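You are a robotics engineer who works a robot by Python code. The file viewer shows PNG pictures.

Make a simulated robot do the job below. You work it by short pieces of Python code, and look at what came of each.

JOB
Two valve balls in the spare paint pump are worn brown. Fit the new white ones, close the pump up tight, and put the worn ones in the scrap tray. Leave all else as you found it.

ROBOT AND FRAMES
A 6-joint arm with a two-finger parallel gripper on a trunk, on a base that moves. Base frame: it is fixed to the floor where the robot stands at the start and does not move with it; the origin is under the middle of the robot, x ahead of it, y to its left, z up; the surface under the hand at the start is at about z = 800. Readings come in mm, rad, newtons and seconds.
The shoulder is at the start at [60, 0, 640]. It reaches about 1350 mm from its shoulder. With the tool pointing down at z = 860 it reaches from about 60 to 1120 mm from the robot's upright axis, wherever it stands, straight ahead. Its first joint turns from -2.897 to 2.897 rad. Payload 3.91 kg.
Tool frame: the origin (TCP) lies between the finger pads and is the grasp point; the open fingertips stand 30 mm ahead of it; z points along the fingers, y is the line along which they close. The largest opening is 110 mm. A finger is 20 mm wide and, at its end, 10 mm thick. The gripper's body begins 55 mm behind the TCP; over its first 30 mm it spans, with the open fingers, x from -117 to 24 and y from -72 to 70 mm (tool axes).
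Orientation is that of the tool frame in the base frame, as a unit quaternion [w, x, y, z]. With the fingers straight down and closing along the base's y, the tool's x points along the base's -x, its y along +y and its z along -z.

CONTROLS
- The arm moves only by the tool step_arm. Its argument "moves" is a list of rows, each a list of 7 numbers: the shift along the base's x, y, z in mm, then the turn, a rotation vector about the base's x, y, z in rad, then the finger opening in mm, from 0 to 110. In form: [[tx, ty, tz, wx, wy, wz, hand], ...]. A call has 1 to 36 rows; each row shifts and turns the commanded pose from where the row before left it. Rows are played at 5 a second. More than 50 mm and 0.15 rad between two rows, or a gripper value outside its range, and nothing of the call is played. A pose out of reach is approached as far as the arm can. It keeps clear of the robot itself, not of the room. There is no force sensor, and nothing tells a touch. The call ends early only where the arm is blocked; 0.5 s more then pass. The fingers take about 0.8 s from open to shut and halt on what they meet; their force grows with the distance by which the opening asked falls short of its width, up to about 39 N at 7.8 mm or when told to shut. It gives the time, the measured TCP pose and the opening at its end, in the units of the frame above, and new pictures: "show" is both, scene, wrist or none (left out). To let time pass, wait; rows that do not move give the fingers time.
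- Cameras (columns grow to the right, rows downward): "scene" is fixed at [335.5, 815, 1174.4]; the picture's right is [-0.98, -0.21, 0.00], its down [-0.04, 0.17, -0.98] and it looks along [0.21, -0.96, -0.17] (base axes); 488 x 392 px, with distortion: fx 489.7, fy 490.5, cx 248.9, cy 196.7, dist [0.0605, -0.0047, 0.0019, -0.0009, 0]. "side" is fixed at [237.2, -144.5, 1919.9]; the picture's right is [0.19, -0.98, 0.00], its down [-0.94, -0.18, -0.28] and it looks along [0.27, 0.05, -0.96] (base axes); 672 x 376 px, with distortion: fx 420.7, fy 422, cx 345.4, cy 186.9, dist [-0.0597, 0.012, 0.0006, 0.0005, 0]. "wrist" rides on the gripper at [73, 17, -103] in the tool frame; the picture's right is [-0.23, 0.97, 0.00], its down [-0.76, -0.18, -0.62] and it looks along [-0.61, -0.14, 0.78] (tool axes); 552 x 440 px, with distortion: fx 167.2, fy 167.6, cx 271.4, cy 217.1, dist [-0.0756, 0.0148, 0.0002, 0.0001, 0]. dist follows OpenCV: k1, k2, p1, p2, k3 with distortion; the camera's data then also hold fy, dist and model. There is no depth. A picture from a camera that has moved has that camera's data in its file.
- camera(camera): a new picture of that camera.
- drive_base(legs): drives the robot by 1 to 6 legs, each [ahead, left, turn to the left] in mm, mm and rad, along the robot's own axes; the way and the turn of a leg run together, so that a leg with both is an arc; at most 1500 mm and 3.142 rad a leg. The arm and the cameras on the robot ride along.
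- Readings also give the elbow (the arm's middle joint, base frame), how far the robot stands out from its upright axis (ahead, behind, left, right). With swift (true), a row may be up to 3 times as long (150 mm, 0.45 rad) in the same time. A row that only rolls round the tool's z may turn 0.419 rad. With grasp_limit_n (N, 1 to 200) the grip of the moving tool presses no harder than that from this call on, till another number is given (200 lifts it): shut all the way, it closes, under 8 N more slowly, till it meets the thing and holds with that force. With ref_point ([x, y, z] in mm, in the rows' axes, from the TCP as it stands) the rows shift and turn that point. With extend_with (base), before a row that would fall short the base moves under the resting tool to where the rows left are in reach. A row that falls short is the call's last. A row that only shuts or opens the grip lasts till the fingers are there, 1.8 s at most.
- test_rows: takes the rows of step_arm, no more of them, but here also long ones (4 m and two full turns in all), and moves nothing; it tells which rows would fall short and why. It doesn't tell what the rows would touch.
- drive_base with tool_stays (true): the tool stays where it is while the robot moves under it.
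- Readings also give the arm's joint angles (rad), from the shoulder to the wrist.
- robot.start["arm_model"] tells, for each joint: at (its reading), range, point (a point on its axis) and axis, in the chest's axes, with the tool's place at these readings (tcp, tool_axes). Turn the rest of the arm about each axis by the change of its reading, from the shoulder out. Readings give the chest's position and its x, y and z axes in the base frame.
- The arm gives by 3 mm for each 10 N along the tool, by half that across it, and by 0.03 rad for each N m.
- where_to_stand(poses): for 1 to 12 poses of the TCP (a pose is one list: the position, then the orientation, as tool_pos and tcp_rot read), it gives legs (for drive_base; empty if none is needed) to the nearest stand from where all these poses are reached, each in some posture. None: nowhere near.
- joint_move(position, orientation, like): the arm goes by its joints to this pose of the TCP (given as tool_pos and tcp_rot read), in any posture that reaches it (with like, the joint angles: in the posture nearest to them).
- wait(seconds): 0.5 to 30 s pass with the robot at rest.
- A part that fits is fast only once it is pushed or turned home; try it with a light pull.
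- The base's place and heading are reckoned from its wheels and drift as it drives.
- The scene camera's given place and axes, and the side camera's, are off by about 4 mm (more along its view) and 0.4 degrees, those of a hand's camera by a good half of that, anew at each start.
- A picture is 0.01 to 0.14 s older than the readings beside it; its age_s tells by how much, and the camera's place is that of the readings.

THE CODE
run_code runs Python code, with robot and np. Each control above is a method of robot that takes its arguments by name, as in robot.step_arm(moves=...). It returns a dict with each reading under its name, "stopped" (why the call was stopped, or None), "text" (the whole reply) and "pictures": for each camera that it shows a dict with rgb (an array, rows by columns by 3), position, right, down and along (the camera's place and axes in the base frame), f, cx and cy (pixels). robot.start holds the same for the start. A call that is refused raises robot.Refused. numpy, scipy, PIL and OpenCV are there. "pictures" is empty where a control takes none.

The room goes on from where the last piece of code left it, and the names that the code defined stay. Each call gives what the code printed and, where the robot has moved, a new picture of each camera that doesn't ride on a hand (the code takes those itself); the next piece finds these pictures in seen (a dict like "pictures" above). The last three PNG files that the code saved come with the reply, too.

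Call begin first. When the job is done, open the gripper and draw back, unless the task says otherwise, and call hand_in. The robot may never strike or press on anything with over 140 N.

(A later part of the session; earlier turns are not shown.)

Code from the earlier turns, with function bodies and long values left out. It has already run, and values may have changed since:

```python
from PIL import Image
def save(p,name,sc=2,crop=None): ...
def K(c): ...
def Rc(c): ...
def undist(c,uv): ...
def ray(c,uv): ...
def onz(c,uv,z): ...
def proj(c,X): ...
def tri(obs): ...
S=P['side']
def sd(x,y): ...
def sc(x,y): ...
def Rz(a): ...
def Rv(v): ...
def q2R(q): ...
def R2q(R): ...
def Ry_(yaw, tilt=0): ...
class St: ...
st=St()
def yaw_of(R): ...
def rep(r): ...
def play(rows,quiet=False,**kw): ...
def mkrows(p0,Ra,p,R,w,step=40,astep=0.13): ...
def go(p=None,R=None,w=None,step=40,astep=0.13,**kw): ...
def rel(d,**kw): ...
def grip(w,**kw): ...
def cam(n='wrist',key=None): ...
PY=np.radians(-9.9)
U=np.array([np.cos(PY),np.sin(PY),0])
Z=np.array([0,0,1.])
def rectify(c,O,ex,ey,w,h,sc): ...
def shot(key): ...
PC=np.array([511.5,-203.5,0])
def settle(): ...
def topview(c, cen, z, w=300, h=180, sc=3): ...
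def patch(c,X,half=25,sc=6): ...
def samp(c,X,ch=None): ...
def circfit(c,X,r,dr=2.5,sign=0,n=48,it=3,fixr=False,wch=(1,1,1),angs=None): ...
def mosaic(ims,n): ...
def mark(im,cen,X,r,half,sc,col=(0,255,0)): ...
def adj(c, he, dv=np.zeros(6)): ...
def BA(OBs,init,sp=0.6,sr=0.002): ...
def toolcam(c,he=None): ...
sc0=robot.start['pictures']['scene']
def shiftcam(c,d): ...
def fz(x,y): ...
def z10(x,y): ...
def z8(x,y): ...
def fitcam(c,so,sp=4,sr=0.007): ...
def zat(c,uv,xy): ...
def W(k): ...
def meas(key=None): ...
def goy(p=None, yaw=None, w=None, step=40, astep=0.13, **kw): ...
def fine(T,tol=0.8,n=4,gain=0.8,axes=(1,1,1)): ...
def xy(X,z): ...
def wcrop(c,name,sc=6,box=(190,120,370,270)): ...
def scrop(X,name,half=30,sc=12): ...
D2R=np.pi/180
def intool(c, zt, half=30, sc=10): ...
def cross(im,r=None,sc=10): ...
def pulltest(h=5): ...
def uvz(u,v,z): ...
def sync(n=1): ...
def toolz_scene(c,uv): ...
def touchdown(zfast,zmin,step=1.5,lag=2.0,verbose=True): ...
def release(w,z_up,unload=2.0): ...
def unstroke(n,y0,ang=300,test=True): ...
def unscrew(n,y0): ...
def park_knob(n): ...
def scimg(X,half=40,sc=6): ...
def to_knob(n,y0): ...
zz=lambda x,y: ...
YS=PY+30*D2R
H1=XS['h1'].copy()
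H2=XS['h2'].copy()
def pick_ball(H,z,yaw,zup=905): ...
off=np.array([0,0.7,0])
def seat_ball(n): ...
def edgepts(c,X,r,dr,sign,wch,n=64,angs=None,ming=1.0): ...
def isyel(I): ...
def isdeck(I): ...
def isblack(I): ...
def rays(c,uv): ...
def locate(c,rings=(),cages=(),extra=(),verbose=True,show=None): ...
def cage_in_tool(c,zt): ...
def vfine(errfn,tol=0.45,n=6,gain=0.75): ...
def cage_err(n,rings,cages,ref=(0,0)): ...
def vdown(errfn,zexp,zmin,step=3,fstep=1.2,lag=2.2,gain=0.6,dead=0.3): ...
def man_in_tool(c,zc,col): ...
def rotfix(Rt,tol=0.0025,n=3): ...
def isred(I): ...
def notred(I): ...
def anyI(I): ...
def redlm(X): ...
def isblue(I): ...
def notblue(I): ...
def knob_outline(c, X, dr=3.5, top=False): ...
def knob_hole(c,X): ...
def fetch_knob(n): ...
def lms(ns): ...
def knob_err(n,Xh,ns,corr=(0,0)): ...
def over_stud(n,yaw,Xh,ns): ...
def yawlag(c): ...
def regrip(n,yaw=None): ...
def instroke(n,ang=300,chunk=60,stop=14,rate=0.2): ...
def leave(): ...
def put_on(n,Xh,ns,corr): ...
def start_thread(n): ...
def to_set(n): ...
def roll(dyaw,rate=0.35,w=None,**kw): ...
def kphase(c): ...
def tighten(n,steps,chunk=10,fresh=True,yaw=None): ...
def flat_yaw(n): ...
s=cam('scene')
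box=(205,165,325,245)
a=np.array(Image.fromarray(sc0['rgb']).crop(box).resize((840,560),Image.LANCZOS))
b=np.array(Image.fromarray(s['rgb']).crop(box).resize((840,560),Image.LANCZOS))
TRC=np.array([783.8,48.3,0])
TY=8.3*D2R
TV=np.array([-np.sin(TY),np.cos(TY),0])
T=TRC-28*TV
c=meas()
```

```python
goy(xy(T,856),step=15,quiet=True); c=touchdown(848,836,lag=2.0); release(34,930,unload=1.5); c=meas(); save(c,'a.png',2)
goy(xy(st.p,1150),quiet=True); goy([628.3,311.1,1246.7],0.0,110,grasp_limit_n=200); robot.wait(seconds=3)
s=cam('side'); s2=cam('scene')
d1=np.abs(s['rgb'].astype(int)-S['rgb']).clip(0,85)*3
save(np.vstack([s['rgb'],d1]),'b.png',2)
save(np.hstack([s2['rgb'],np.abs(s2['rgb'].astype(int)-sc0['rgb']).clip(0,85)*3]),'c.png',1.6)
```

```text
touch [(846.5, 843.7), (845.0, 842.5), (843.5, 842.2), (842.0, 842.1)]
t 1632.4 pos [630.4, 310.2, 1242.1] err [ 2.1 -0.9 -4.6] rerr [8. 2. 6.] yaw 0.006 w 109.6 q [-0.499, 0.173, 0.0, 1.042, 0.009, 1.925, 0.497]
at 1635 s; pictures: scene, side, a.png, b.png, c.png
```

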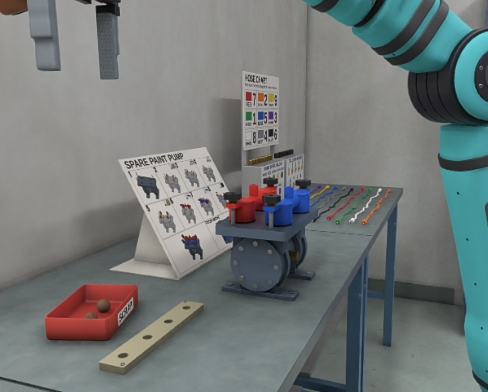

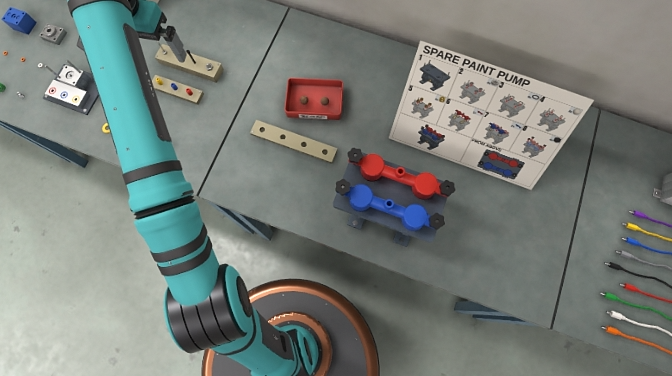

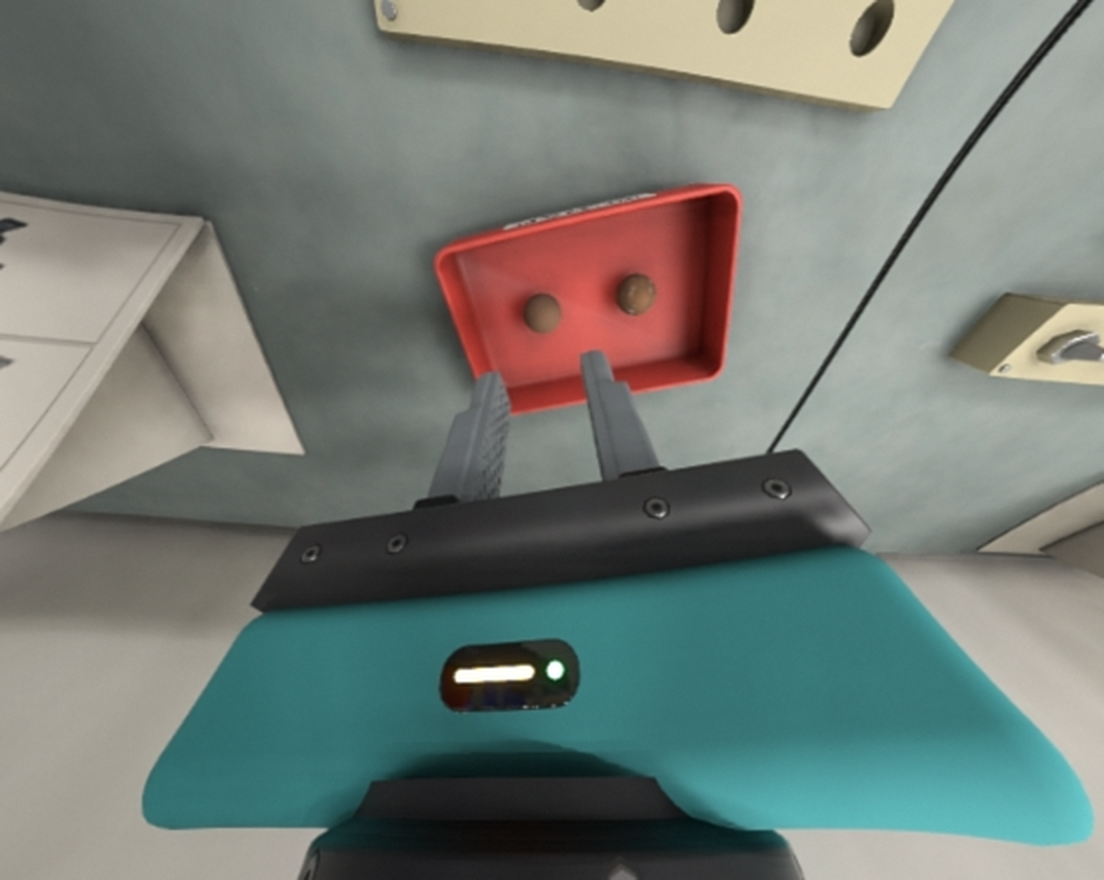

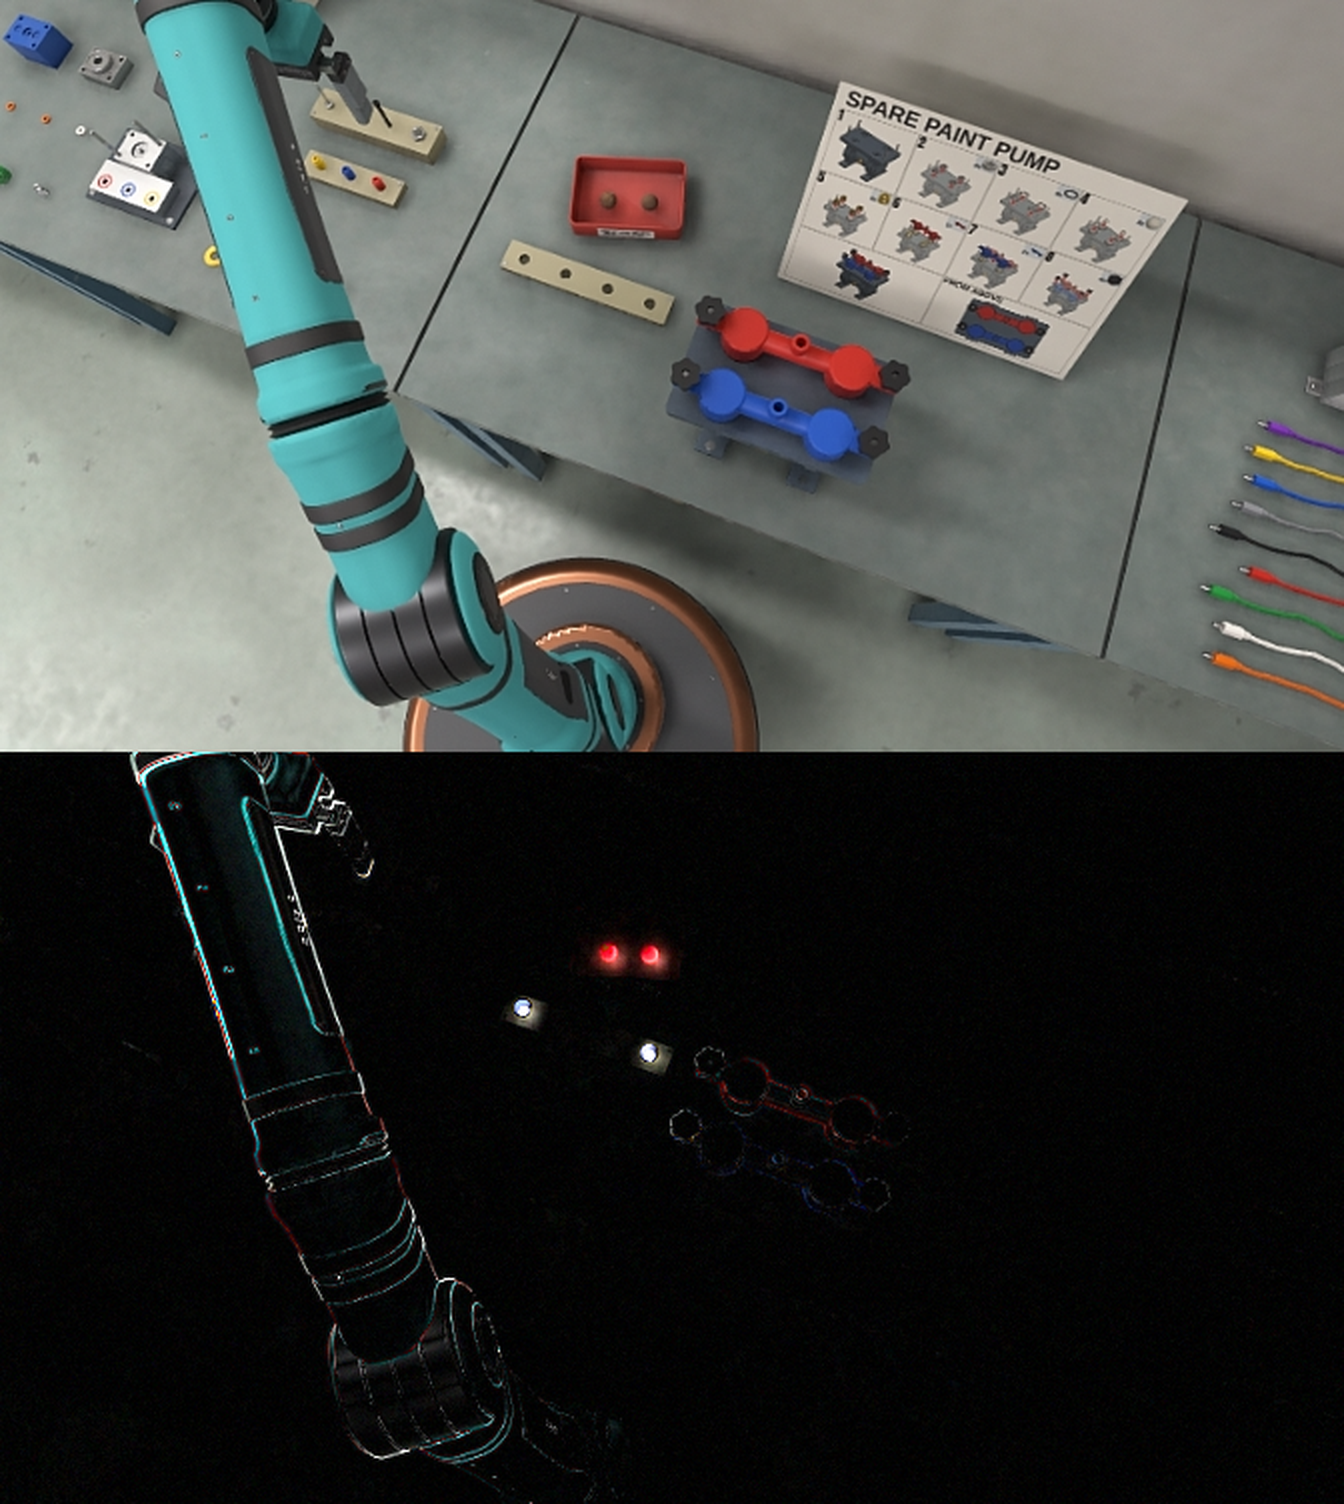

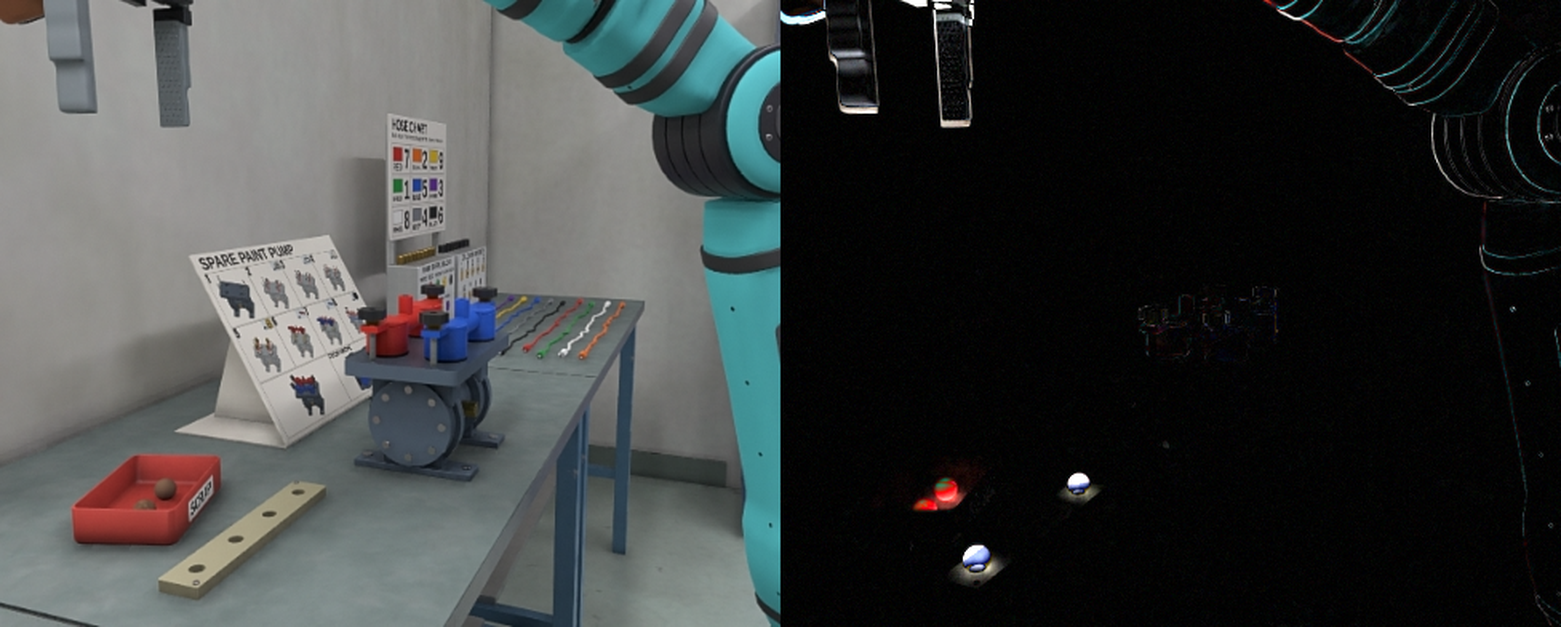

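Request:
hand_in()

```text
Handed in.
```

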